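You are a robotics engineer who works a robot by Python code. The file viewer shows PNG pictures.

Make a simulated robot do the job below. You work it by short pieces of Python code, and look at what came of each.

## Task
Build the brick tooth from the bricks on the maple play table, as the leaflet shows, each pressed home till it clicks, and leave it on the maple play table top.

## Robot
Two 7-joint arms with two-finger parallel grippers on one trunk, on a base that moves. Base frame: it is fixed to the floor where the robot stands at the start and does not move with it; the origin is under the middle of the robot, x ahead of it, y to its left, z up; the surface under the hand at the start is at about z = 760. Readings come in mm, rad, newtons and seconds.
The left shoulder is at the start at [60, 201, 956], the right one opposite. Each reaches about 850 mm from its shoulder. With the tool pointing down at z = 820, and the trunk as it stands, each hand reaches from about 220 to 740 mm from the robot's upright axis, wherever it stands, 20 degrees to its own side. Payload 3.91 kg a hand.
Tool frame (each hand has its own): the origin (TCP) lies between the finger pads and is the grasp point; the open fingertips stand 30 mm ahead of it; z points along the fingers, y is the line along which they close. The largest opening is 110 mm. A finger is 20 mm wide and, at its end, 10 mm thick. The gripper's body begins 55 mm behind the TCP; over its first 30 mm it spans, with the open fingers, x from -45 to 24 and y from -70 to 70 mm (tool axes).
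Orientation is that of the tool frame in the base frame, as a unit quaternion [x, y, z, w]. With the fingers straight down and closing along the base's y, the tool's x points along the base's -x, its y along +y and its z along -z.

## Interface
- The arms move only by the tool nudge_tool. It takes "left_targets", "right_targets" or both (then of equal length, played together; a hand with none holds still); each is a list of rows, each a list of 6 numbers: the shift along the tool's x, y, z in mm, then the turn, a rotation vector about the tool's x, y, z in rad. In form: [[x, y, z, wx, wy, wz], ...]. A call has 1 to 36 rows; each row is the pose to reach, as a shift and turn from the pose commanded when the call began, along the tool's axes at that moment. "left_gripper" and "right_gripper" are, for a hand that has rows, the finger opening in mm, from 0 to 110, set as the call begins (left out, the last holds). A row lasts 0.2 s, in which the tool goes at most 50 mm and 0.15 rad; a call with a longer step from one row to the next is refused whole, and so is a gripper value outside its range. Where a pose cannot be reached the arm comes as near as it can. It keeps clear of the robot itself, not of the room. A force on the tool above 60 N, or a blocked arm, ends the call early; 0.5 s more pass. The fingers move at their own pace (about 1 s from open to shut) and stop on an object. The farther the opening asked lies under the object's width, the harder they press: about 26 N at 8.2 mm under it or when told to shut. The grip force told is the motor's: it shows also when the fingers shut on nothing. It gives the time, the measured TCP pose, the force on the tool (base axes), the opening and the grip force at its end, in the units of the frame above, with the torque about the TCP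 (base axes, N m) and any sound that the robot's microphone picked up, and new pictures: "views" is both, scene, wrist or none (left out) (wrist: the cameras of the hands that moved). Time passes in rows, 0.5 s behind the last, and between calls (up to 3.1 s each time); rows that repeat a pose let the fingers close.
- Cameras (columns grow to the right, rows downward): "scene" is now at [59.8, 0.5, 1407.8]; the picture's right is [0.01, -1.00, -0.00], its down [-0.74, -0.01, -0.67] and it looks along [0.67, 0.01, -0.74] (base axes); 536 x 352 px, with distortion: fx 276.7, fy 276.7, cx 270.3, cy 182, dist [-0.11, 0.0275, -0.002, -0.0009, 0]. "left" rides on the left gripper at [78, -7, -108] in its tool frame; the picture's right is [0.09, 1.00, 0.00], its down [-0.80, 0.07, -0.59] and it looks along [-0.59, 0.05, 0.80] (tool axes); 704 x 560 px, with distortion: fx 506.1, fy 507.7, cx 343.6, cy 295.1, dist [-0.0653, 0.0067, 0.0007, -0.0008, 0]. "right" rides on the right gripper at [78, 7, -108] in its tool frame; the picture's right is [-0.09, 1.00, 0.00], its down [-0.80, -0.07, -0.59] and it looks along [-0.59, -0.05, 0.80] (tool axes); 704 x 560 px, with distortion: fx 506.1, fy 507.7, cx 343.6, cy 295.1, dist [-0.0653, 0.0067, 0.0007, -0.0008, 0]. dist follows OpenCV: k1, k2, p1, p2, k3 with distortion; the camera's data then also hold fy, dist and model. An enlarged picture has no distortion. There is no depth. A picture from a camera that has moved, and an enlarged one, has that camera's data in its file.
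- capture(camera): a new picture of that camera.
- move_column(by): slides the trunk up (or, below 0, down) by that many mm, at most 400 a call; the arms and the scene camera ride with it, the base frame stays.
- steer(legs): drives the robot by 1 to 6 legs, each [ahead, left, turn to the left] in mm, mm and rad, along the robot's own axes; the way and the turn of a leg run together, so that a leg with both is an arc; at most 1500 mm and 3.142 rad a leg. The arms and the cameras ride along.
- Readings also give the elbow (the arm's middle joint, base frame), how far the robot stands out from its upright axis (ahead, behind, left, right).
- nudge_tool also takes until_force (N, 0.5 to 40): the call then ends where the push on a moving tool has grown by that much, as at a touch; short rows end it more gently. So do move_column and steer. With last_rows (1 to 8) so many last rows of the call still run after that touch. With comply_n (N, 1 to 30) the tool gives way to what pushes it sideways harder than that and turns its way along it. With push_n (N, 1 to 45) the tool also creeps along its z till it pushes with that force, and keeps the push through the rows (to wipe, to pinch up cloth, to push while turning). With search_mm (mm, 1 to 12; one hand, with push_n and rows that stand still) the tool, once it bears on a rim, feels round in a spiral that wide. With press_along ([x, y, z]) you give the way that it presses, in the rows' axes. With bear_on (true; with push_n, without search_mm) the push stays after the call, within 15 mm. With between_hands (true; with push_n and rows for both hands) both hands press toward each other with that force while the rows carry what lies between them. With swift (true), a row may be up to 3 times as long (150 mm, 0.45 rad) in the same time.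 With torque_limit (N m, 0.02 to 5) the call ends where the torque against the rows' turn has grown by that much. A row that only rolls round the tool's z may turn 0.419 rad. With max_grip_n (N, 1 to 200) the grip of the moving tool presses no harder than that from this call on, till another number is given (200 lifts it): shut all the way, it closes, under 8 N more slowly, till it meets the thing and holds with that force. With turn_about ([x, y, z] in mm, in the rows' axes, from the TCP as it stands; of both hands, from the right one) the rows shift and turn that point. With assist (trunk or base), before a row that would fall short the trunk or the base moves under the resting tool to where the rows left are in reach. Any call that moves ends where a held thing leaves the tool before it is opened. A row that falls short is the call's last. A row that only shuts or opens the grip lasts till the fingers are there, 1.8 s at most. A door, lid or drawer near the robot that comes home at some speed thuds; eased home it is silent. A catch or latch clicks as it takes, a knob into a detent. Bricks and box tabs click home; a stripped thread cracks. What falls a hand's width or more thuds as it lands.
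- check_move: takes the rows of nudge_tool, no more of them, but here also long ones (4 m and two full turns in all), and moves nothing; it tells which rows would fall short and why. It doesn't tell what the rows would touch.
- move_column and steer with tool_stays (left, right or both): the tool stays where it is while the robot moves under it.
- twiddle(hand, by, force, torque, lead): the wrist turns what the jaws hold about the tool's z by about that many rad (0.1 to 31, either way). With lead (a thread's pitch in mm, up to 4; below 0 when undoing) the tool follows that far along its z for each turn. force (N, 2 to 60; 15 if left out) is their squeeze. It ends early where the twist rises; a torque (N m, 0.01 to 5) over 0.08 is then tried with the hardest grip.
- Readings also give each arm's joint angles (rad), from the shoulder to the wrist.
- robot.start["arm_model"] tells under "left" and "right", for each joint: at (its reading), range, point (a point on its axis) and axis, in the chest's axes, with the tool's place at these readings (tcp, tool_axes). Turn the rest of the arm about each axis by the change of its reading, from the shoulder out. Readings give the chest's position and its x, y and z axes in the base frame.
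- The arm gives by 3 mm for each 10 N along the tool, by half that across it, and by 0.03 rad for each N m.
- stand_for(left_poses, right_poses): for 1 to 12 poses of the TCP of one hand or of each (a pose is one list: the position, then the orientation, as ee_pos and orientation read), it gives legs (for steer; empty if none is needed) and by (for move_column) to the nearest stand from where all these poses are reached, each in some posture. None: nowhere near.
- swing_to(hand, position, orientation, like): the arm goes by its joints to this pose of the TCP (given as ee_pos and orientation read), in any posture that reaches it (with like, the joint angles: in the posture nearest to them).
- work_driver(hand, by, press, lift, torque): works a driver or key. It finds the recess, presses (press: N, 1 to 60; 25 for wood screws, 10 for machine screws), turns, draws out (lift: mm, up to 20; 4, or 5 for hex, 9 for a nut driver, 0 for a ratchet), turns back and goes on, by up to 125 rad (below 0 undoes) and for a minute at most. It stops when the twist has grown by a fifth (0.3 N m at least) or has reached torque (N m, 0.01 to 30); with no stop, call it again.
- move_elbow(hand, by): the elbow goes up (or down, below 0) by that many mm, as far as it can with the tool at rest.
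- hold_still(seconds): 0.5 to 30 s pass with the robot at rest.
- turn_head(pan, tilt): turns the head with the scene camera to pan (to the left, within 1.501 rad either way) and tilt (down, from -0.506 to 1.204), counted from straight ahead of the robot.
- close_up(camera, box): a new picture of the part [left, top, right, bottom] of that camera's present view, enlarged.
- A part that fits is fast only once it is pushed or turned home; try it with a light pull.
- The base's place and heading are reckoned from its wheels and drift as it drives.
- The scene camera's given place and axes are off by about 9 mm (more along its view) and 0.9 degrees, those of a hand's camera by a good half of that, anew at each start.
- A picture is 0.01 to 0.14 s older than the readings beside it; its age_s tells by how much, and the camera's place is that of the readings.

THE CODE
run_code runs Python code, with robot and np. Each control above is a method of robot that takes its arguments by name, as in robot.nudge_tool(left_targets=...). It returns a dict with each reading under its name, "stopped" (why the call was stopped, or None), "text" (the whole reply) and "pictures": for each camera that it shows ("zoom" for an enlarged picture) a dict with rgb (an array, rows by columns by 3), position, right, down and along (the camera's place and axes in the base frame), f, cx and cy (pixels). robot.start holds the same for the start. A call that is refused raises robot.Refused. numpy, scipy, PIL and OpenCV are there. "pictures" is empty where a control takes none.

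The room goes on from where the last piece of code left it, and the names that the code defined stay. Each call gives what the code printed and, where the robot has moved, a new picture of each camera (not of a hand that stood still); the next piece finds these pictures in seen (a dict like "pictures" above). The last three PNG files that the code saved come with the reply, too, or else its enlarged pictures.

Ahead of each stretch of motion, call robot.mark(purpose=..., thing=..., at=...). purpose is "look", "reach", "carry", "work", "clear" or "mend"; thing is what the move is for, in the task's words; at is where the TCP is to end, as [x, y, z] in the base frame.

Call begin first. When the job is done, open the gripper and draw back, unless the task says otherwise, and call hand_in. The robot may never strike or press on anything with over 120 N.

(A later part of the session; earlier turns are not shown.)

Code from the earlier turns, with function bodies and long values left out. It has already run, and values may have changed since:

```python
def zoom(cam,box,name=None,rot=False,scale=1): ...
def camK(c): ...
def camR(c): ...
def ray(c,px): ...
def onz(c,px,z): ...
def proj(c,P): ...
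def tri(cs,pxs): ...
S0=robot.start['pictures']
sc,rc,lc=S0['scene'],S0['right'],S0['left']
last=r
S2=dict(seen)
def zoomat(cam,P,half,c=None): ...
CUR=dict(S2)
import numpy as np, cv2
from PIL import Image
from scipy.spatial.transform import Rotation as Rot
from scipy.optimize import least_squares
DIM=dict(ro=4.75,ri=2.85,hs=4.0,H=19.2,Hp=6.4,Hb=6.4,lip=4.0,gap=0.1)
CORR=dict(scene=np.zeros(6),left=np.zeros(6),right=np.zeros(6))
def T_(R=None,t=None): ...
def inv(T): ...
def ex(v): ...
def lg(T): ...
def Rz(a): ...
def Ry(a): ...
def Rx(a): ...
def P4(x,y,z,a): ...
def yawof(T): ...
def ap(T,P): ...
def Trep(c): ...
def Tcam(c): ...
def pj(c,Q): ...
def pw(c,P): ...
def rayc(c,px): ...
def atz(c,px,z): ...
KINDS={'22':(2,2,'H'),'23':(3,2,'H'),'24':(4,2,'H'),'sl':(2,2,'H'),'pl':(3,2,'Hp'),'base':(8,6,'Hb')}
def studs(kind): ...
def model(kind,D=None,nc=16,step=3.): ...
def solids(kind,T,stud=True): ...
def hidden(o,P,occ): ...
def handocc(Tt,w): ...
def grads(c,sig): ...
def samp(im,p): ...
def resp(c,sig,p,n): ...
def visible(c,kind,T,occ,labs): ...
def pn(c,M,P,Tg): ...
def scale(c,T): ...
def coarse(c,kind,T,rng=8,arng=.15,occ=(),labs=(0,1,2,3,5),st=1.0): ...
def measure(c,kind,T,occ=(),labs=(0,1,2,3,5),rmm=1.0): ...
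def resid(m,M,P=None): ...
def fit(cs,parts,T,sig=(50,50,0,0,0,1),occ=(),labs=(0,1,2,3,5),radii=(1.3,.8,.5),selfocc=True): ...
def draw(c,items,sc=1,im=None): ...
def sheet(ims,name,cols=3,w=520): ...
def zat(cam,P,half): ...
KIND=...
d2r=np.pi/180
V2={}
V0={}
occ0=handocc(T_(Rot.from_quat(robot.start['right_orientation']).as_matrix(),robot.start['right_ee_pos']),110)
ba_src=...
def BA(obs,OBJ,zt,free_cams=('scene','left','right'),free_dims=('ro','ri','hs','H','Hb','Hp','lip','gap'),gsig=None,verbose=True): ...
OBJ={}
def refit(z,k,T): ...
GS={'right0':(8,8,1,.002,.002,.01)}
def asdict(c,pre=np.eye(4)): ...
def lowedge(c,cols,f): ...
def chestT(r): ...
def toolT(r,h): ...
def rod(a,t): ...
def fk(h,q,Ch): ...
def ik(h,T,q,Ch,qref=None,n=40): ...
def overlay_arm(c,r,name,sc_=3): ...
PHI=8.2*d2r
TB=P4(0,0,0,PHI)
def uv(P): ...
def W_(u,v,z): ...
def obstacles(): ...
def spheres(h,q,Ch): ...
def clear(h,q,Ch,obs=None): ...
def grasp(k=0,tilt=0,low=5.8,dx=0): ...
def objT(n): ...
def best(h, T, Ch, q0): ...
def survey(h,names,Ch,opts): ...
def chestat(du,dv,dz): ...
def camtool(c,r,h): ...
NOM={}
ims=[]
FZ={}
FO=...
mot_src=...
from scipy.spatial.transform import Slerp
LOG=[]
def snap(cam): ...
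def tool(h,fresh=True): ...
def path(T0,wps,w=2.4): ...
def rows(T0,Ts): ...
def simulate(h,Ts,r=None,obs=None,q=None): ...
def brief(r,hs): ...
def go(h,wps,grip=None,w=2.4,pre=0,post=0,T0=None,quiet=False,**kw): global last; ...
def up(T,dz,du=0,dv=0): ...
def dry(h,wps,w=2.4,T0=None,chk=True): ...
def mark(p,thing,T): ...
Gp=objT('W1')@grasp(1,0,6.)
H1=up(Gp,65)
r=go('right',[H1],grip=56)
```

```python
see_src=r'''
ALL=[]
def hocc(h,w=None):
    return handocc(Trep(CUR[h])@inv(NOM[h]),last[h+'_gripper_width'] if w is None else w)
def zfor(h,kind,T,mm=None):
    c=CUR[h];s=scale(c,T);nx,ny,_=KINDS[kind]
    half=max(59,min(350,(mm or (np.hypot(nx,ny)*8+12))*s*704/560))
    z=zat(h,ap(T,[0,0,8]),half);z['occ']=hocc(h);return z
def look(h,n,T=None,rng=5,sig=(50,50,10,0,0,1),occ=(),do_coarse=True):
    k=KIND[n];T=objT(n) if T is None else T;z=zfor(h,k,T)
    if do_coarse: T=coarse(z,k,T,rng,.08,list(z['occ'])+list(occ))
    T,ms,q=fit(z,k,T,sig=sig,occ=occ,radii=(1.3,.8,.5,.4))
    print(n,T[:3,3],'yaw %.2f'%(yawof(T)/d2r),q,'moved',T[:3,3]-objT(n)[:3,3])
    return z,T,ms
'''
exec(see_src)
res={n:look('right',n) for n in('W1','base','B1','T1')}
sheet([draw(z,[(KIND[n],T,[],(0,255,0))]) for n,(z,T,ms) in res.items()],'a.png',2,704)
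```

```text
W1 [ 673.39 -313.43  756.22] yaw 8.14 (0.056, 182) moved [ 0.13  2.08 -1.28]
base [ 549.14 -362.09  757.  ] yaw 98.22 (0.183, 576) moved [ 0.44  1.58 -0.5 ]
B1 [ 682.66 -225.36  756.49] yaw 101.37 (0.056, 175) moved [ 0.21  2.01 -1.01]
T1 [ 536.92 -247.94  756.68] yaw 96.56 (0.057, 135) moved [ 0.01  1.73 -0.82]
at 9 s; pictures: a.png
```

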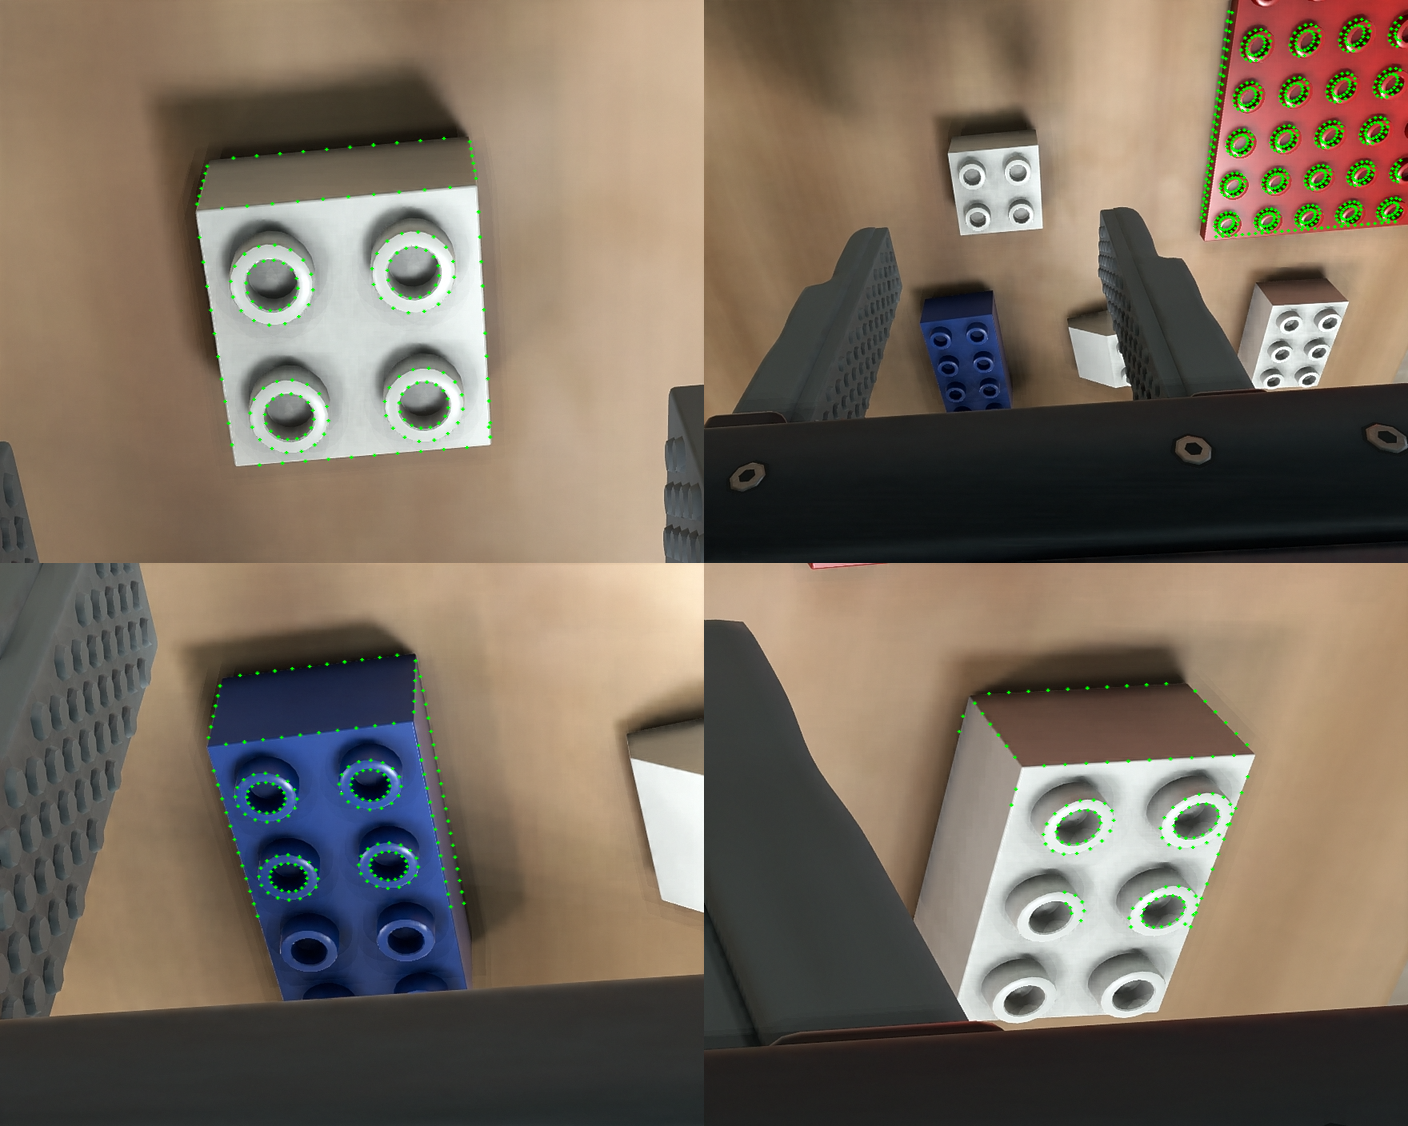

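```python
Tb=res['base'][1]
z=zat('right',ap(Tb,[48,-32,5]),75); z['occ']=hocc('right')
T,ms,q=fit(z,'base',Tb,labs=(0,1),sig=(50,50,10,0,0,1),radii=(1,.6,.4)); print(T[:3,3],yawof(T)/d2r,q)
Image.fromarray(draw(z,[('base',T,[],(0,255,0))],sc=2)).save('a.png')
T2_,ms,q=fit(res['base'][0],'base',Tb,labs=(0,1),sig=(50,50,10,0,0,1),radii=(1,.6,.4)); print(T2_[:3,3],yawof(T2_)/d2r,q)
```

```text
[ 549.43 -362.23  757.25] 98.35163222237168 (0.159, 212)
[ 549.12 -362.04  756.87] 98.19068539814673 (0.178, 543)
at 9 s; pictures: a.png
```

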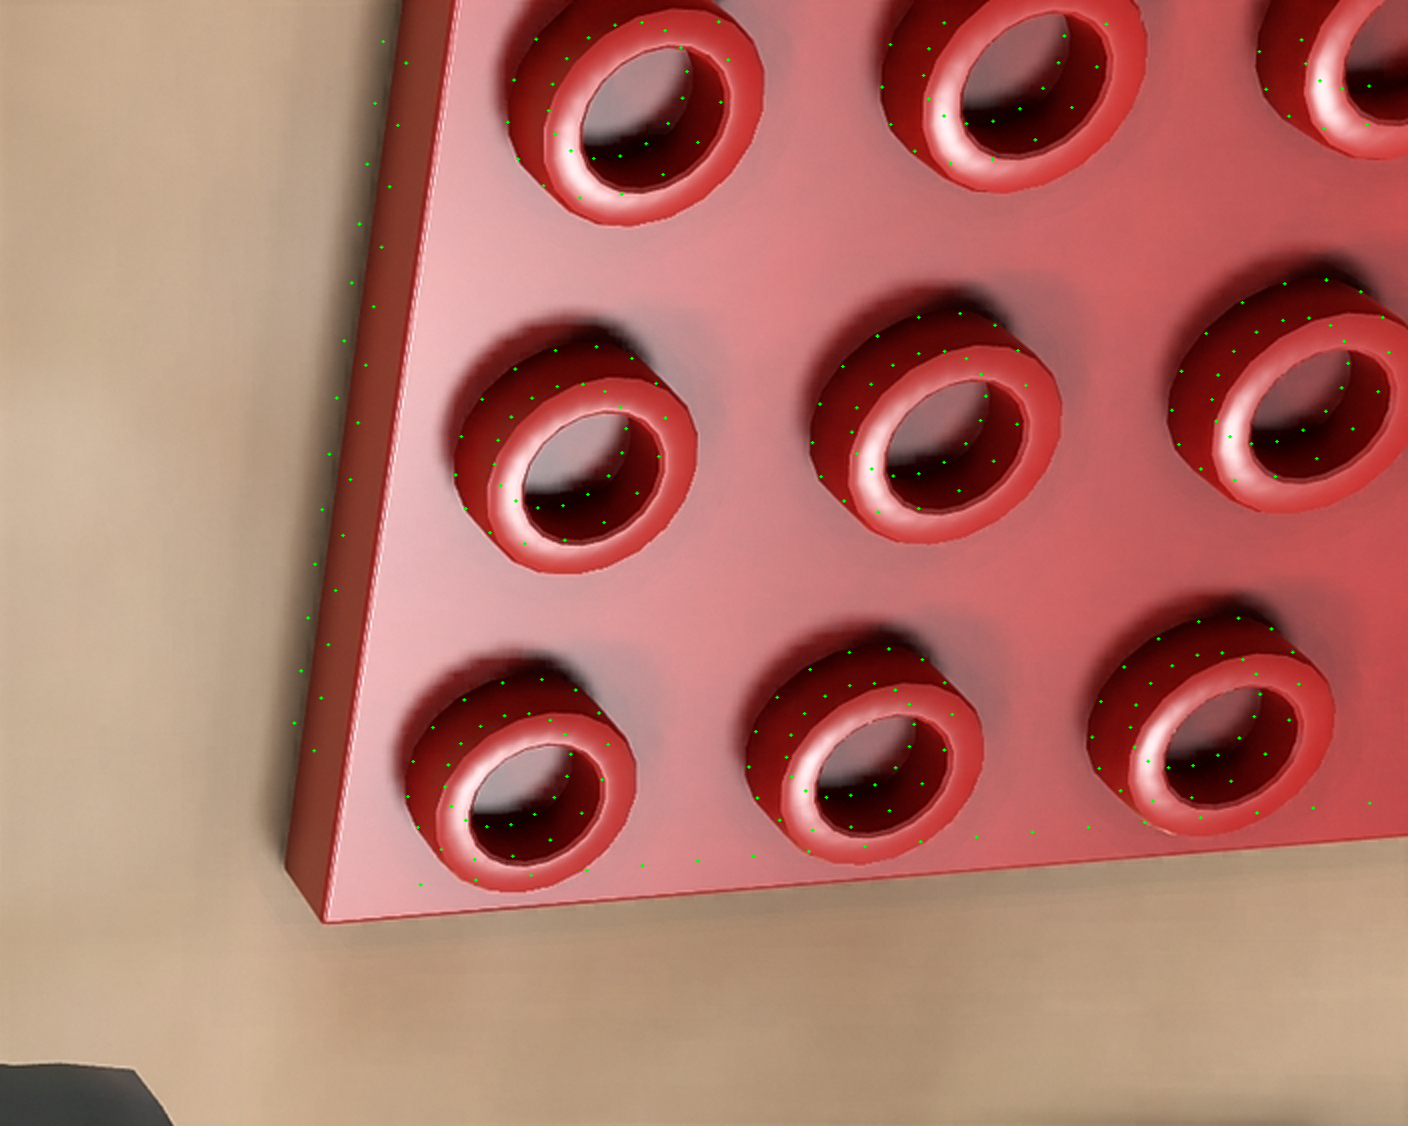

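```python
DIM['Hb']=6.4
T=P4(*Tb[:2,3],756.5,yawof(Tb))
T,ms,q=fit(z,'base',T,sig=(50,50,10,0,0,1),radii=(1,.6,.4)); print(T[:3,3],yawof(T)/d2r,q)
im1=draw(z,[('base',T,[],(0,255,0))])
zb_=res['base'][0]
T,ms2,q=fit(zb_,'base',T,sig=(50,50,10,0,0,1),radii=(1,.6,.4)); print(T[:3,3],yawof(T)/d2r,q)
res['base']=(zb_,T,ms2+ms)
OBJ['base']=np.array([T[0,3],T[1,3],yawof(T)])
zs=V2['scene','base'][0]; T=coarse(zs,'base',objT('base'),3,.02,st=.5); T,ms,q=refit(zs,'base',T); V2['scene','base']=(zs,T,ms); print(T[:3,3],yawof(T)/d2r,q)
im2=cv2.resize(draw(zs,[('base',T,[],(0,255,0))],sc=2),(704,462))
T=coarse(rc,'base',P4(*V0['base'][1][:2,3],757,98*d2r),4,.02,occ=occ0,st=.5); T,ms,q=refit(rc,'base',T); V0['base']=(rc,T,ms); print(T[:3,3],yawof(T)/d2r,q)
sheet([im1,im2],'a.png',2,704)
ALL=[]
for (cam,nm),(z_,T,ms) in V2.items():
    T,ms,q=refit(z_,KIND[nm],P4(*T[:3,3],yawof(T))); ALL+=[(cam+'2',nm,m) for m in ms]
for nm,(z_,T,ms) in V0.items():
    if nm in('base','T1'): ALL+=[('right0',nm,m) for m in ms]
for nm,(z_,T,ms) in res.items(): ALL+=[('right3',nm,m) for m in ms]
ba2=ba_src.replace("return np.concatenate(r+pr)","""for h in('left','right'):
            M=inv(NOM[h]@EC[h])
            for s in(-1,1): pr.append((pj(FZ[h,s],ap(M,[(9.62,s*55.2,30),(-9.62,s*55.2,30)]))-FO[h,s]).ravel()/6)
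        return np.concatenate(r+pr)""").replace("(.4,.4,.4,.0015,.0015,.0015)","(.9,.9,.9,.002,.002,.002)")
exec(ba2)
C,D,z_,O,G=BA(ALL,OBJ,757,gsig=GS)
```

```text
[ 548.68 -361.79  756.92] 98.1120906647763 (0.074, 288)
[ 548.82 -361.91  756.95] 98.1239644681175 (0.091, 675)
[ 544.47 -363.98  760.79] 98.09531458853168 (0.094, 1669)
[ 545.82 -363.72  758.79] 97.40970541874867 (0.469, 780)
scene [-5.61 -1.09 -1.44] [-1.64  0.12  1.34] +- [1.53 1.66 1.15] [0.14 0.15 0.15]
left [-0.69 -0.23 -5.21] [-1.32 -0.86 -0.31] +- [0.51 0.45 0.46] [0.14 0.15 0.12]
right [ 4.11  3.31 11.02] [ 0.25 -0.19  0.36] +- [0.35 0.3  0.38] [0.1  0.11 0.1 ]
{'ro': 4.59, 'ri': 2.92, 'hs': 3.95, 'H': 22.59, 'Hp': 6.66, 'Hb': -0.25, 'lip': 9.12, 'gap': 0.41} z 759.64 +- 1.29 cost 2194.1 8861
  left2 [-2.13 -2.47  1.81] [-0.09 -0.03 -0.11]
  right0 [ 2.66  6.05 -3.77] [ 0.43  0.36 -0.47]
  right2 [ 4.9   3.27 -1.72] [ 0.07 -0.22  0.37]
  right3 [-2.82 -0.93  2.96] [ 0.28 -0.11 -0.37]
  scene2 [0.03 0.05 0.01] [ 0.02  0.02 -0.02]
at 9 s; pictures: a.png
```

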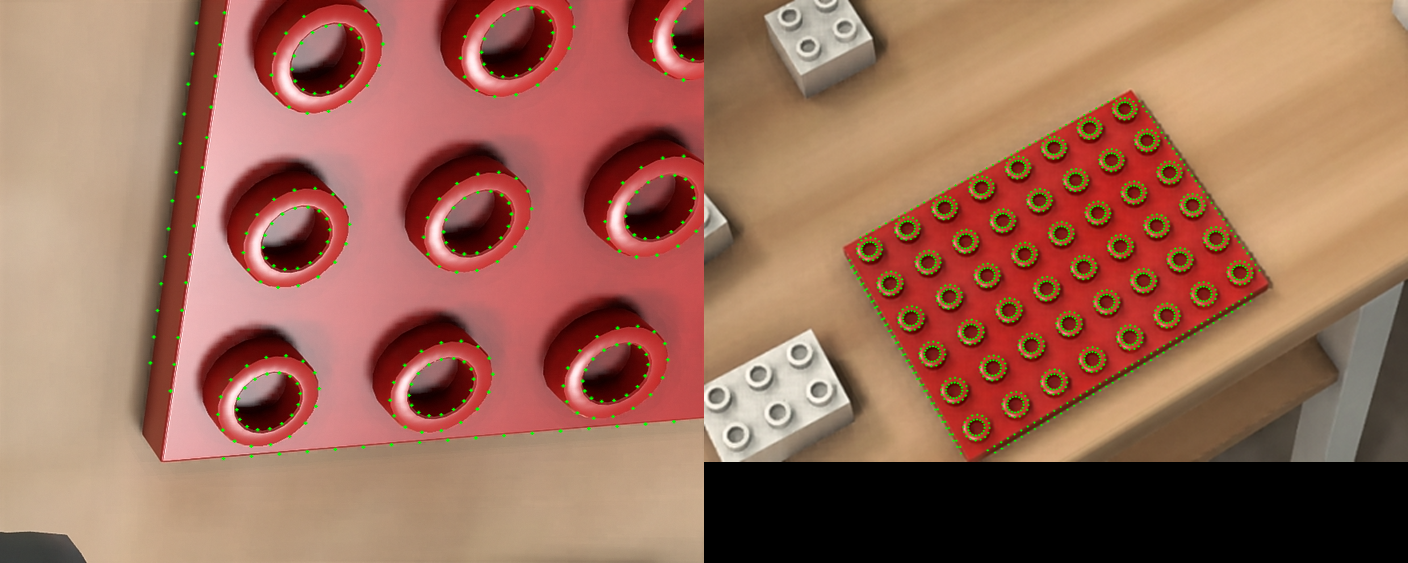

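```python
ALL=[]
for (cam,nm),(z_,T,ms) in V2.items():
    T=coarse(z_,KIND[nm],objT(nm),5,.02,st=.7)
    T,ms,q=refit(z_,KIND[nm],T); V2[cam,nm]=(z_,T,ms); ALL+=[(cam+'2',nm,m) for m in ms]
    print(cam,nm,(T[:3,3]-objT(nm)[:3,3]).round(1),q,end=' | ')
for nm,(z_,T,ms) in res.items(): ALL+=[('right3',nm,m) for m in ms]
print()
C,D,z_,O,G=BA(ALL,OBJ,757,gsig=GS)
```

```text
right red [ 0.8  4.  -2.6] (0.07, 186) | right F1 [ 0.5  2.5 -1.2] (0.053, 336) | right T3 [ 0.2  2.3 -1.3] (0.051, 262) | right T2 [ 0.1  2.3 -1.3] (0.044, 262) | right W1 [ 0.   2.4 -0.9] (0.055, 187) | right B1 [-0.   2.3 -0.5] (0.072, 336) | right S2 [ 0.4  1.5 -2.8] (0.055, 114) | left red [ 1.  -0.9 -0.4] (0.069, 177) | left W3 [ 1.2 -0.7 -0.8] (0.037, 186) | left T4 [ 1.  -0.5 -0.5] (0.049, 262) | left W4 [ 1.5 -0.1 -1.2] (0.053, 186) | left S4 [ 0.9 -0.8  0.1] (0.045, 114) | left B2 [ 1.3 -0.8 -0.5] (0.056, 331) | left T5 [ 0.9 -0.7  0.2] (0.038, 247) | left F2 [ 0.8 -1.   0.2] (0.051, 336) | left W1 [ 1.  -1.7 -0.9] (0.049, 185) | scene green [-1.8  0.7 -1. ] (0.145, 219) | scene T5 [-4.9 -1.9  3. ] (0.158, 248) | scene S4 [-4.1 -1.2  2.1] (0.135, 111) | scene B2 [ 0.7  0.8 -3.3] (0.16, 313) | scene F2 [-2.9 -0.7  0.8] (0.139, 312) | scene F1 [-5.7 -0.8  3.8] (0.148, 320) | scene T3 [-3.8 -0.7  2.1] (0.116, 253) | scene T2 [-3.8 -0.6  2.2] (0.108, 257) | scene S3 [-10.1   2.5   9.8] (0.19, 115) | scene S2 [-2.2 -1.6 -0.3] (0.108, 106) | scene W2 [-3.5 -0.6  1.8] (0.09, 175) | scene W1 [-2.6 -0.9  0.2] (0.102, 181) | scene B1 [-3.1 -0.7  0.9] (0.105, 329) | scene S1 [-3.4 -0.9  1.8] (0.085, 120) | scene T1 [-3.6 -0.9  2.3] (0.103, 257) | scene base [-4.3 -2.1  3.3] (0.094, 1669) | 
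scene [-4.92  5.93 -2.31] [-0.46  0.08  0.71] +- [1.36 1.21 1.12] [0.12 0.14 0.15]
left [-2.54  2.32 -3.83] [-0.37 -0.24 -0.21] +- [0.43 0.38 0.45] [0.12 0.13 0.11]
right [ 2.57  2.83 10.01] [0.03 0.31 0.08] +- [0.33 0.27 0.38] [0.09 0.11 0.1 ]
{'ro': 4.61, 'ri': 2.95, 'hs': 4.13, 'H': 19.03, 'Hp': 6.31, 'Hb': 6.15, 'lip': 6.84, 'gap': 0.26} z 758.18 +- 1.26 cost 309.0 10214
  left2 [-0.34  1.13 -0.51] [ 0.06  0.01 -0.  ]
  right2 [ 0.3  -0.78  0.07] [-0.04  0.01  0.01]
  right3 [ 0.1  -0.42  0.49] [ 0.01 -0.01  0.01]
  scene2 [-0.03  0.07 -0.02] [ 0.01  0.   -0.01]
at 9 s; pictures: none, as the robot has not moved
```

```python
CORR.update({k:v.copy() for k,v in C.items()}); DIM.update(ro=4.62,ri=2.95,hs=4.1,H=19.2,Hp=6.4,Hb=6.4,lip=6.8,gap=.2); OBJ.update(O); ZT=757.7
def setgrip(h,w,**kw):
    global last
    last=robot.nudge_tool(**{h+'_targets':[[0,0,0,0,0,0]],h+'_gripper':w},**kw); brief(last,[h]); return last
def inhand(h,n,Texp,sig=(3,3,3,.05,.05,.05),co=True):
    """pose of the held brick in the tool frame"""
    Tt=tool(h);k=KIND[n];T=Tt@Texp;z=zfor(h,k,T)
    if co: T=coarse(z,k,T,2.5,.04,z['occ'],st=.5)
    T,ms,q=fit(z,k,T,sig=sig,labs=(0,1,2,3,4,5),radii=(1.,.7,.5,.4))
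    R=inv(Tt)@T;d=lg(inv(Texp)@R);print('in hand',n,'off',d[:3],d[3:]/d2r,q)
    return R,z,T
snap('right'); z,T,ms=look('right','W1')
Gr=grasp(1,0,6.5); Gp=T@Gr
go('right',[(Gp,30)],w=2)
R0,z0,T0_=inhand('right','W1',inv(Gr),sig=(3,3,3,0,0,.05))
im0=draw(z0,[('22',T0_,[],(0,255,0))])
setgrip('right',0)
R1,z1,T1_=inhand('right','W1',inv(Gr))
sheet([im0,draw(z1,[('22',T1_,[],(0,255,0))])],'a.png',2,704)
```

```text
W1 [ 673.41 -313.62  756.84] yaw 8.16 (0.038, 181) moved [-0.14  0.68 -0.86]
t 10.5 stopped: None
  right [672.6, -312.5, 793.8] F [0.1, -0.8, -1.1] Tq [0.02, -0.01, -0.02] w 56.1 g 0.1 q [0.094, 0.888, 0.169, 1.812, -0.874, 0.646, -0.784]
  > right joints allow a turn about the tool's z of: [5.411, -2.443]
  rows 4 err [-0.43  0.55 -0.15] [ 0.11 -0.2   0.22] ee-cam [-0.8   0.1  -0.31] {}
in hand W1 off [ 0.33 -0.85  1.22] [-0.  -0.   0.1] (0.05, 191)
t 11.4 stopped: None
  right [672.9, -312.3, 794.1] F [-0.1, 0.0, -0.6] Tq [0.0, 0.02, 0.03] w 31.0 g 26.5 q [0.091, 0.888, 0.169, 1.812, -0.878, 0.646, -0.785]
  > right joints allow a turn about the tool's z of: [5.411, -2.443]
in hand W1 off [ 0.02 -0.5   1.71] [0.15 0.35 0.08] (0.069, 172)
at 11 s; pictures: scene, right, a.png
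```

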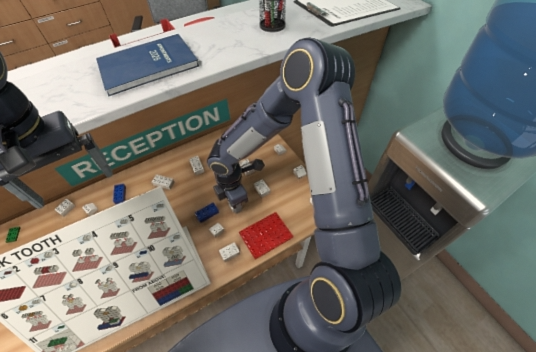

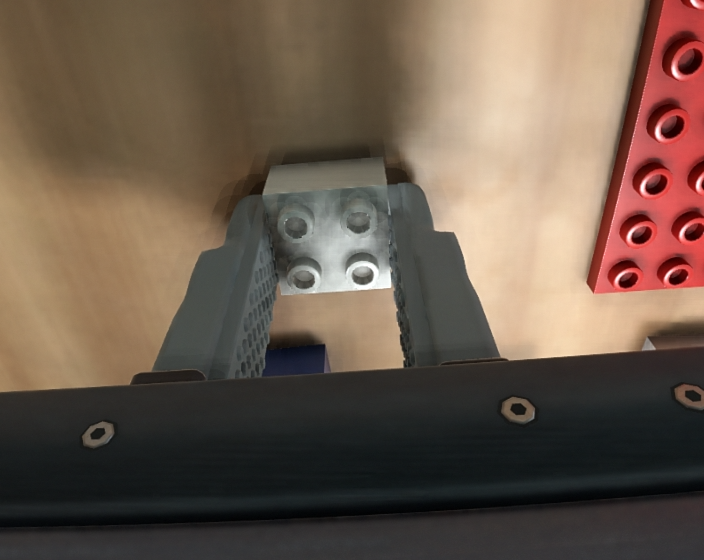

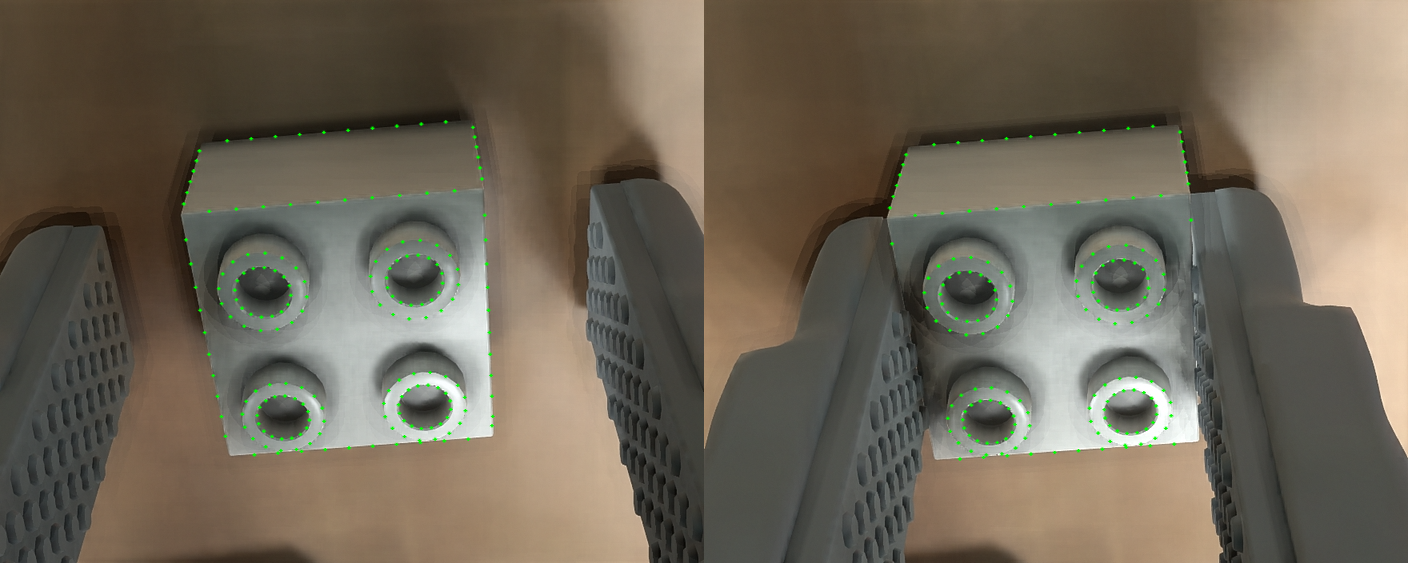

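```python
zb,Tb,ms=look('right','base',rng=2)
print('brick',T1_[:3,3])
for labs in((0,1),(1,),(0,),(2,3,4),(0,1,2,3,4)):
    T,ms,q=fit(z1,'22',T1_,sig=(3,3,3,0,0,.05),labs=labs,radii=(.6,.4,.4)); print(labs,T[:3,3],q,[ (l,round(float(np.median(resid(ms[0],ms[0]['Ci']@T)[ms[0]['lab']==l])),3)) for l in labs])
for labs in((0,1),(1,),(0,),(0,1,2,3,4)):
    T,ms,q=fit(zb,'base',Tb,sig=(3,3,3,0,0,.05),labs=labs,radii=(.6,.4,.4)); print(labs,T[:3,3],q)
```

```text
base [ 548.59 -360.33  758.21] yaw 98.05 (0.061, 259) moved [-0.56  2.01  0.51]
brick [ 673.19 -311.61  758.85]
(0, 1) [ 673.19 -311.88  759.29] (0.077, 128) [(0, 0.017), (1, -0.038)]
(1,) [ 673.16 -311.92  759.36] (0.088, 64) [(1, -0.043)]
(0,) [ 673.22 -311.85  759.23] (0.073, 64) [(0, 0.004)]
(2, 3, 4) [ 673.2  -311.48  758.57] (0.061, 44) [(2, -0.034), (3, 0.022), (4, -0.019)]
(0, 1, 2, 3, 4) [ 673.19 -311.62  758.85] (0.069, 172) [(0, -0.002), (1, -0.038), (2, -0.065), (3, 0.013), (4, 0.011)]
(0, 1) [ 548.65 -360.35  758.3 ] (0.062, 219)
(1,) [ 548.61 -360.3   758.22] (0.053, 114)
(0,) [ 548.62 -360.46  758.31] (0.069, 105)
(0, 1, 2, 3, 4) [ 548.5  -360.29  758.13] (0.064, 288)
at 11 s; pictures: 092_zoom.png
```

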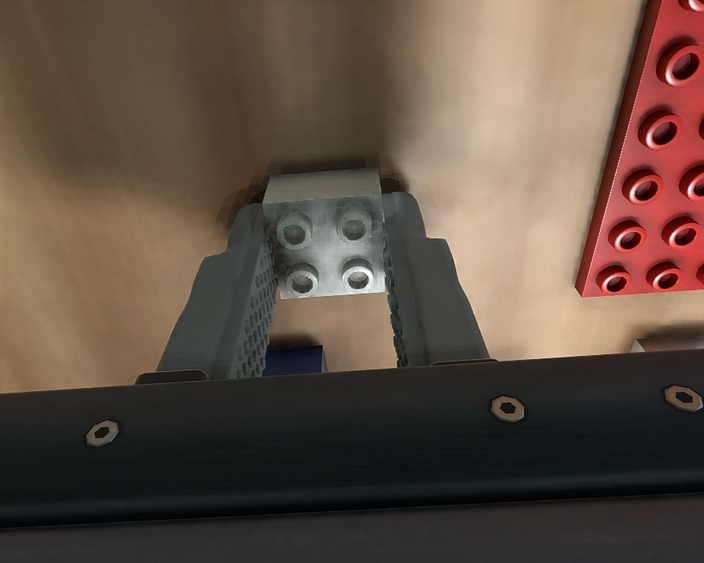

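```python
OBJ['base'][2]-=np.pi
def seat(x,y,L,a=0): return P4(x,y,6.4+19.2*L,a)
SEAT=dict(W1=seat(-32,32,0),red=seat(0,32,0),W2=seat(32,32,0),W3=seat(-32,32,1),W4=seat(32,32,1))
BUILT=[('base',np.eye(4))]
MT=objT('base')
def nearest_sym(n,R,camdir):
    """turn the brick's own frame by its symmetry so that the hand's camera points to camdir (deg, table frame) at the seat"""
    js={'22':(0,1,2,3),'sl':(0,)}.get(KIND[n],(0,2)); bestj=None
    for j in js:
        Rj=R@P4(0,0,0,j*np.pi/2); T=MT@SEAT[n]@inv(Rj); e=abs((yawof(T)-PHI-camdir*d2r+np.pi)%(2*np.pi)-np.pi)
        if bestj is None or e<bestj[0]: bestj=(e,Rj)
    return bestj[1]
def seemodel(h,T=None,focus=None,co=True,sig=(5,5,5,.004,.004,.05),held=None,parts=None,halves=(200,)):
    """fit the plate and what is built on it"""
    T=MT if T is None else T; occ=hocc(h)+(held or [])
    zs=[]
    for hf in halves:
        z=zat(h,ap(T,focus if focus is not None else [0,0,6]),hf); z['occ']=occ; zs.append(z)
    parts=parts or BUILT
    if co:
        k,Tr=parts[-1]; oc=list(occ)
        T=coarse(zs[0],k,T@Tr,3,.02,oc,st=.5)@inv(Tr)
    T,ms,q=fit(zs,parts,T,sig=sig,radii=(1.,.7,.5,.4))
    d=lg(inv(MT)@T); print('model moved',d[:3],d[3:]/d2r,q)
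    return T,zs,ms
def align(h,n,R,halves=(220,90),parts=None,name='a.png',co=True):
    Tt=tool(h); R,zb,Tb=inhand(h,n,R,sig=(1,1,1,.01,.01,.02),co=False)
    T,zs,ms=seemodel(h,focus=SEAT[n][:3,3],held=solids(KIND[n],Tb),halves=halves,parts=parts,co=co)
    d=lg(inv(T@SEAT[n])@Tb); print('brick vs seat (mm)',d[:3],'deg',d[3:]/d2r)
    ims=[]
    for z in zs:
        sol=[s for k,Tr in BUILT[1:] for s in solids(k,T@Tr,False)]
        z2=dict(z); z2['occ']=hocc(h)
        im=draw(z,[(k,T@Tr,sol,(0,255,0)) for k,Tr in (parts or BUILT)]); ims.append(draw(z2,[(KIND[n],Tb,[],(255,0,255))],im=im))
    sheet(ims,name,2,704)
    return R,T,Tt,d
RH=nearest_sym('W1',R1,-90)
T0=tool('right'); Pl=MT@SEAT['W1']@inv(RH)
wps=[(up(T0,32),30),up(Pl,26),(up(Pl,13),20)]
mark('carry','white 2x2 brick',Pl)
go('right',wps,w=2)
RH,Tm,Tt,d=align('right','W1',RH)
```

```text
t 13.0 stopped: None
  right [576.5, -326.3, 811.3] F [0.4, -0.5, -0.1] Tq [0.01, 0.01, -0.01] w 30.9 g 26.1 q [0.003, 0.719, 0.086, 2.178, -1.031, 0.478, -0.52]
  > right joints allow a turn about the tool's z of: [5.585, -2.618]
  rows 6 err [-0.29 -0.44 -0.23] [-0.1  -0.14 -0.05] ee-cam [1.08 0.02 0.83] {}
in hand W1 off [0.08 0.02 0.09] [ 0.02 -0.01 -0.09] (0.05, 172)
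model moved [-2.89  0.02  0.84] [ 0.   -0.13 -0.08] (0.055, 629)
brick vs seat (mm) [ 2.6   0.34 12.56] deg [-0.09  0.26  0.04]
at 13 s; pictures: scene, right, a.png
```

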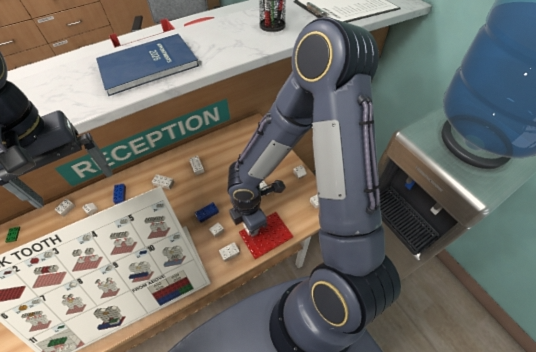

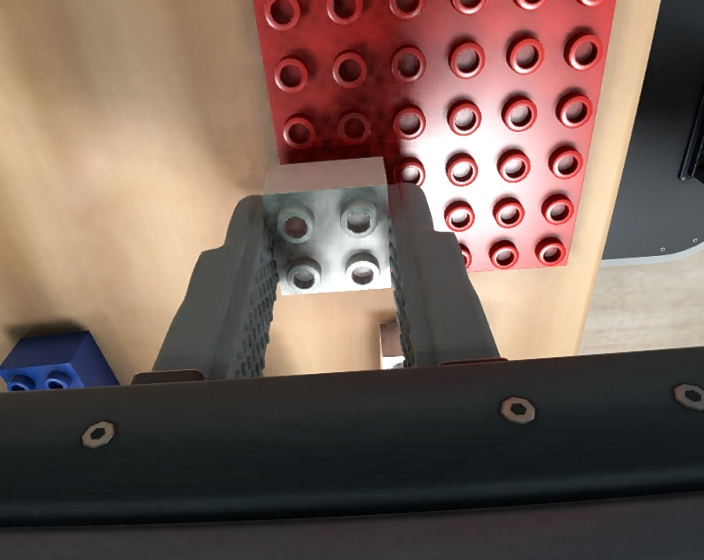

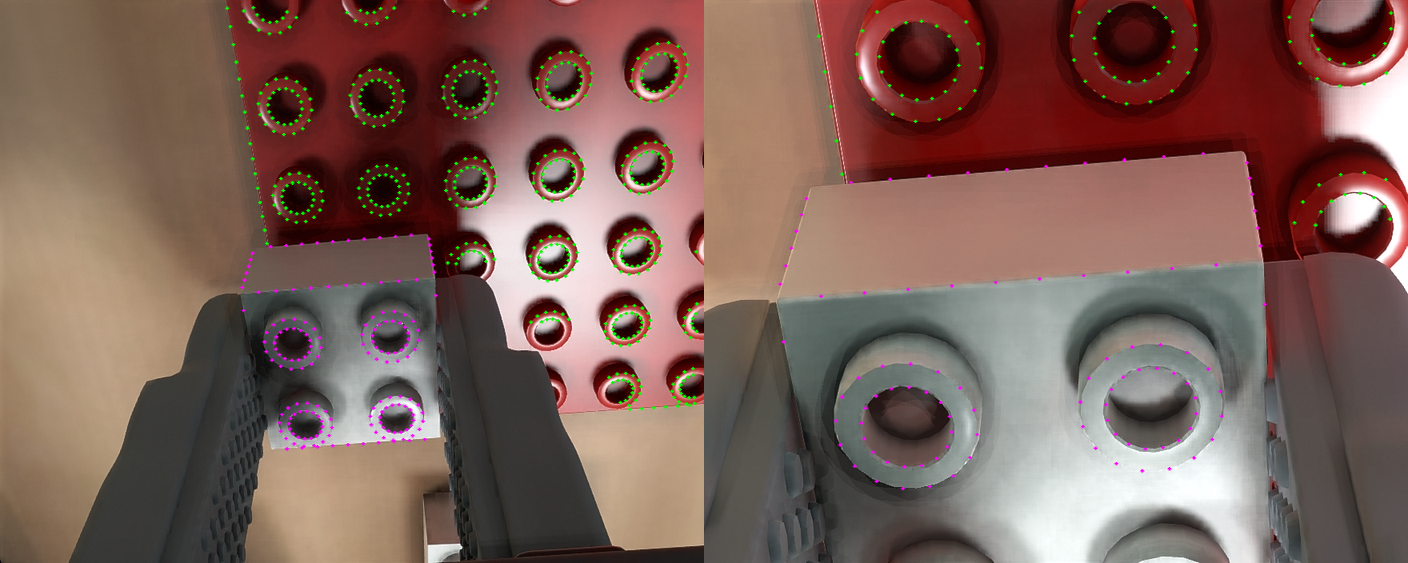

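```python
Pl=Tm@SEAT['W1']@inv(RH)
mark('carry','white 2x2 brick',Pl)
go('right',[(up(Pl,6,0,-.2),10)],w=1.5,T0=Tt)
RH,Tm,Tt,d=align('right','W1',RH)
```

```text
t 13.9 stopped: None
  right [575.6, -323.9, 805.5] F [0.1, 0.3, 0.3] Tq [0.03, 0.0, -0.02] w 30.9 g 26.0 q [-0.028, 0.745, 0.054, 2.18, -1.07, 0.45, -0.468]
  > right joints allow a turn about the tool's z of: [5.585, -2.618]
  rows 3 err [0.51 0.78 1.45] [ 0.36 -0.05 -0.  ] ee-cam [ 0.59 -0.61 -1.39] {}
in hand W1 off [-0.01  0.04 -0.02] [ 0.11  0.03 -0.08] (0.056, 171)
model moved [-1.89 -0.13 -0.24] [ 0.03 -0.05 -0.11] (0.061, 538)
brick vs seat (mm) [-0.34 -0.37  5.55] deg [ 0.44 -0.   -0.04]
at 14 s; pictures: scene, right, a.png
```

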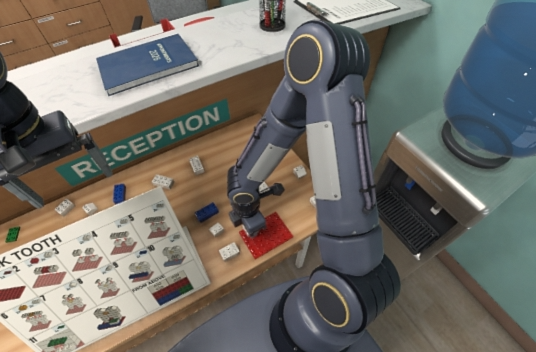

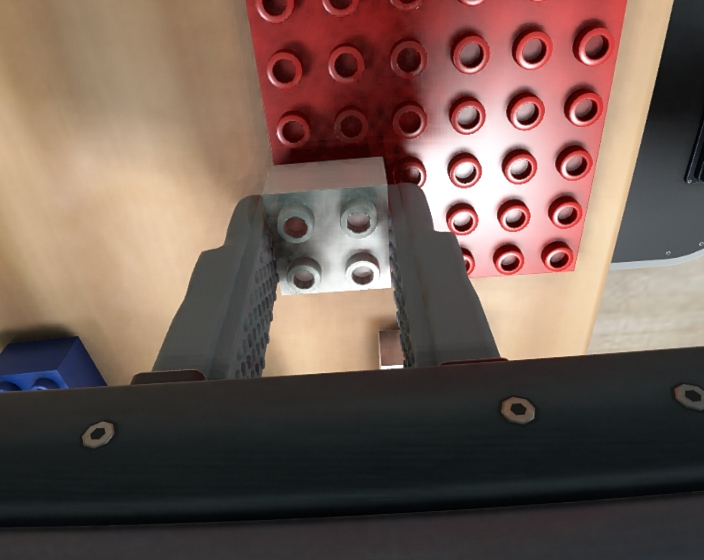

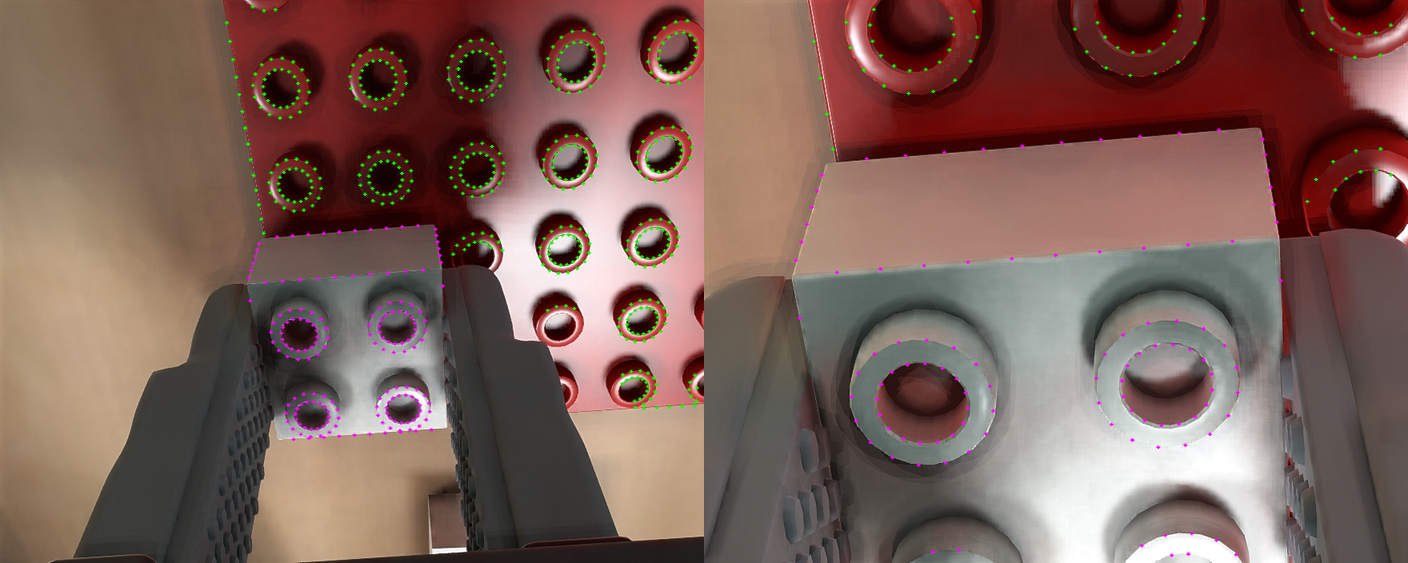

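```python
def press(h,n,R,Tm,Tt,F=25,nrows=7,bias=(0,0),rot=True,**kw):
    global last
    S=Tm@SEAT[n]; Tb=Tt@R; d=lg(inv(S)@Tb)
    Tg=S@P4(bias[0],bias[1],d[2],0)@inv(R)
    if not rot: Tg=T_(None,S[:3,:3]@np.array([bias[0]-d[0],bias[1]-d[1],0]))@Tt
    along=Tt[:3,:3].T@(-S[:3,2])
    if along[2]<.998: kw['press_along']=[round(float(x),4) for x in along]
    mark('work',NAME.get(n,'brick'),S@inv(R))
    last=robot.nudge_tool(**{h+'_targets':rows(Tt,[Tg]*nrows)},push_n=F,**kw); brief(last,[h])
NAME={n:{'22':'white 2x2 brick','23':'white 2x3 brick','24':'white 2x4 brick','sl':'white slope brick'}.get(k,'') for n,k in KIND.items()}
NAME.update(red='red 2x2 brick',ora='orange 2x2 brick',B1='blue 2x4 brick',B2='blue 2x4 brick',green='green 2x3 plate',base='red base plate')
press('right','W1',RH,Tm,Tt,bias=(.1,0))
RH2,Tm2,Tt2,d=align('right','W1',RH)
```

```text
t 15.5 stopped: None
  right [576.7, -324.6, 799.5] F [-0.6, -3.4, 25.8] Tq [-0.02, 0.47, 0.06] w 31.0 g 26.4 q [-0.007, 0.766, 0.072, 2.155, -1.042, 0.475, -0.506]
  > right joints allow a turn about the tool's z of: [5.585, -2.618]
in hand W1 off [-0.    0.01  0.19] [ 0.61 -0.03  0.15] (0.053, 172)
model moved [-0.42 -0.74  0.96] [ 0.04 -0.07  0.06] (0.065, 517)
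brick vs seat (mm) [-0.28 -0.1   1.31] deg [-0.3  -0.15  0.11]
at 16 s; pictures: scene, right, a.png
```

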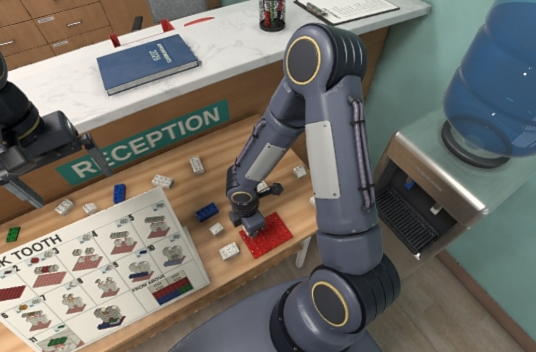

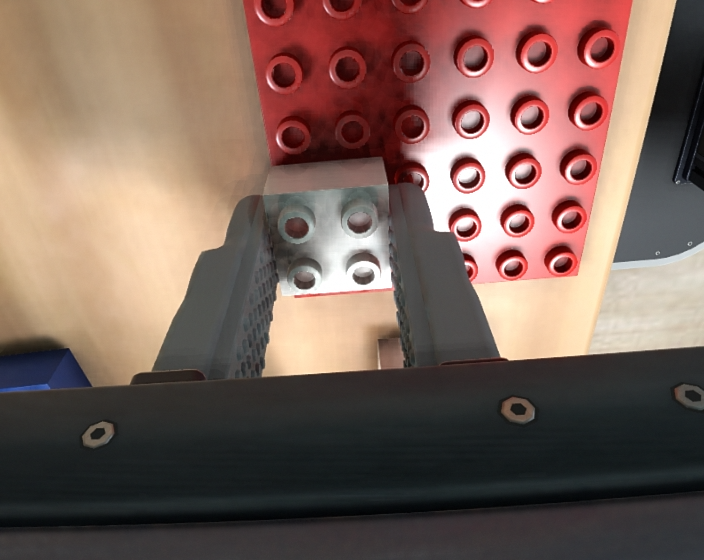

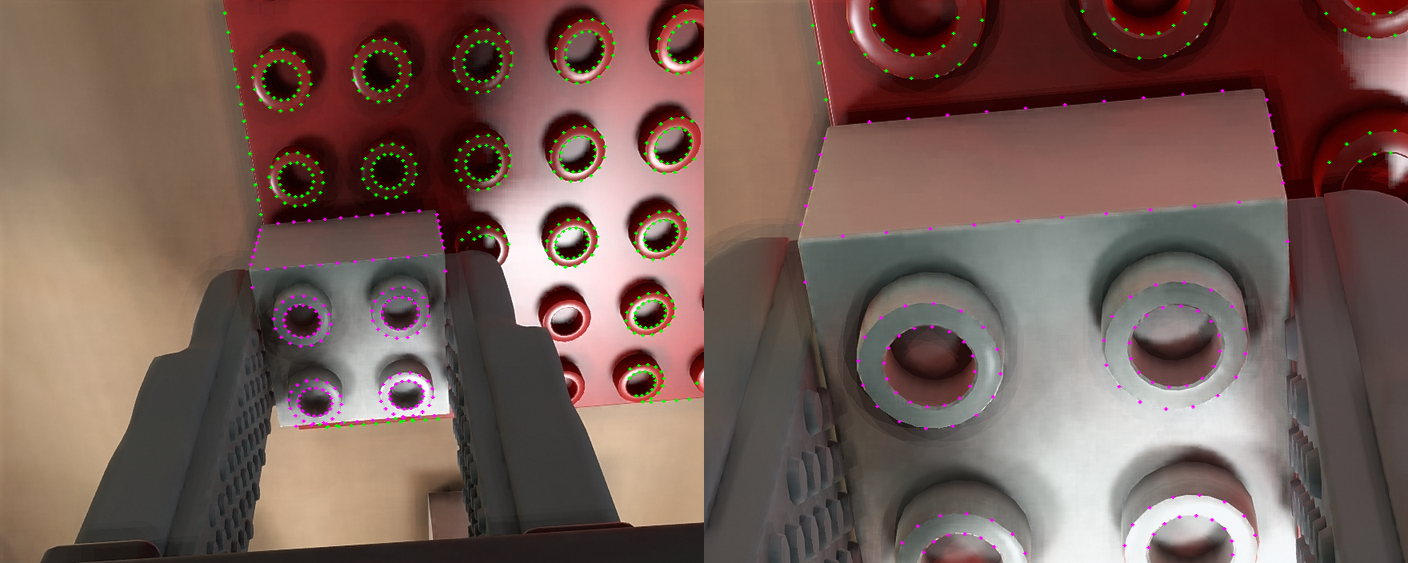

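```python
print(last['text'])
mark('mend','white 2x2 brick',up(Tt2,3.5))
setgrip('right',39)
Tt=tool('right')
z=zfor('right','22',Tt@RH2); Tb,ms,q=fit(z,'22',Tt@RH2,sig=(2,2,3,.02,.02,.03),labs=(0,1,2,3,4),radii=(1.3,.8,.5,.4))
Tm,zs,ms=seemodel('right',focus=SEAT['W1'][:3,3],held=solids('22',Tb)); print('brick vs seat',lg(inv(Tm@SEAT['W1'])@Tb),'in tool',(inv(Tt)@Tb)[:3,3])
```

```text
time_s: 15.5
left_ee_pos: [601.0, -35.4, 1152.7]
left_orientation: [-0.076, 0.997, 0.0, -0.001]
left_force: [-0.1, 0.3, -0.2]
left_mean force: [0.18, -0.17, -0.04]
left_wrist_torque: [0.0, -0.01, -0.01]
left_gripper_width: 110.1
left_gripper_force: 0.1
left_joint angles: [-0.463, 0.318, -0.007, 1.464, -0.311, 1.524, 0.496]
left_elbow: [306.9, 69.3, 1373.3]
right_ee_pos: [576.7, -324.6, 799.5]
right_orientation: [0.757, -0.653, -0.001, 0.006]
right_force: [-0.6, -3.4, 25.8]
right_mean force: [-0.59, -2.65, 22.12]
right_wrist_torque: [-0.02, 0.47, 0.06]
right_gripper_width: 31.0
right_gripper_force: 26.4
right_joint angles: [-0.007, 0.766, 0.072, 2.155, -1.042, 0.475, -0.506]
right_elbow: [529.1, -454.2, 1284.2]
right joints allow a turn about the tool's z of: [5.585, -2.618]
trunk travel left (down, up): [-500.0, 90.0]
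robot x, y, heading: [195.9, -219.2, 0.147]
stands out: [480.0, 287.0, 341.0, 350.0]
chest position: [196.5, -217.0, 1056.2]
chest axes: [[0.9886, 0.1504, -0.0008], [-0.1504, 0.9886, -0.0001], [0.0008, 0.0002, 1.0]]
head pan, tilt: [-0.548, 0.949]
t 17.6 stopped: None
  right [576.2, -324.5, 799.6] F [0.6, -0.1, 0.2] Tq [0.0, -0.02, 0.0] w 38.8 g 0.0 q [-0.009, 0.764, 0.072, 2.159, -1.04, 0.475, -0.504]
  > right joints allow a turn about the tool's z of: [5.585, -2.618]
model moved [-0.29 -2.7   0.93] [-0.32 -0.98  0.27] (0.068, 350)
brick vs seat [-0.3  -0.01  1.83  0.    0.01 -0.  ] in tool [ 0.35  0.93 34.55]
at 18 s; pictures: scene, right, 120_zoom.png, 121_zoom.png
```

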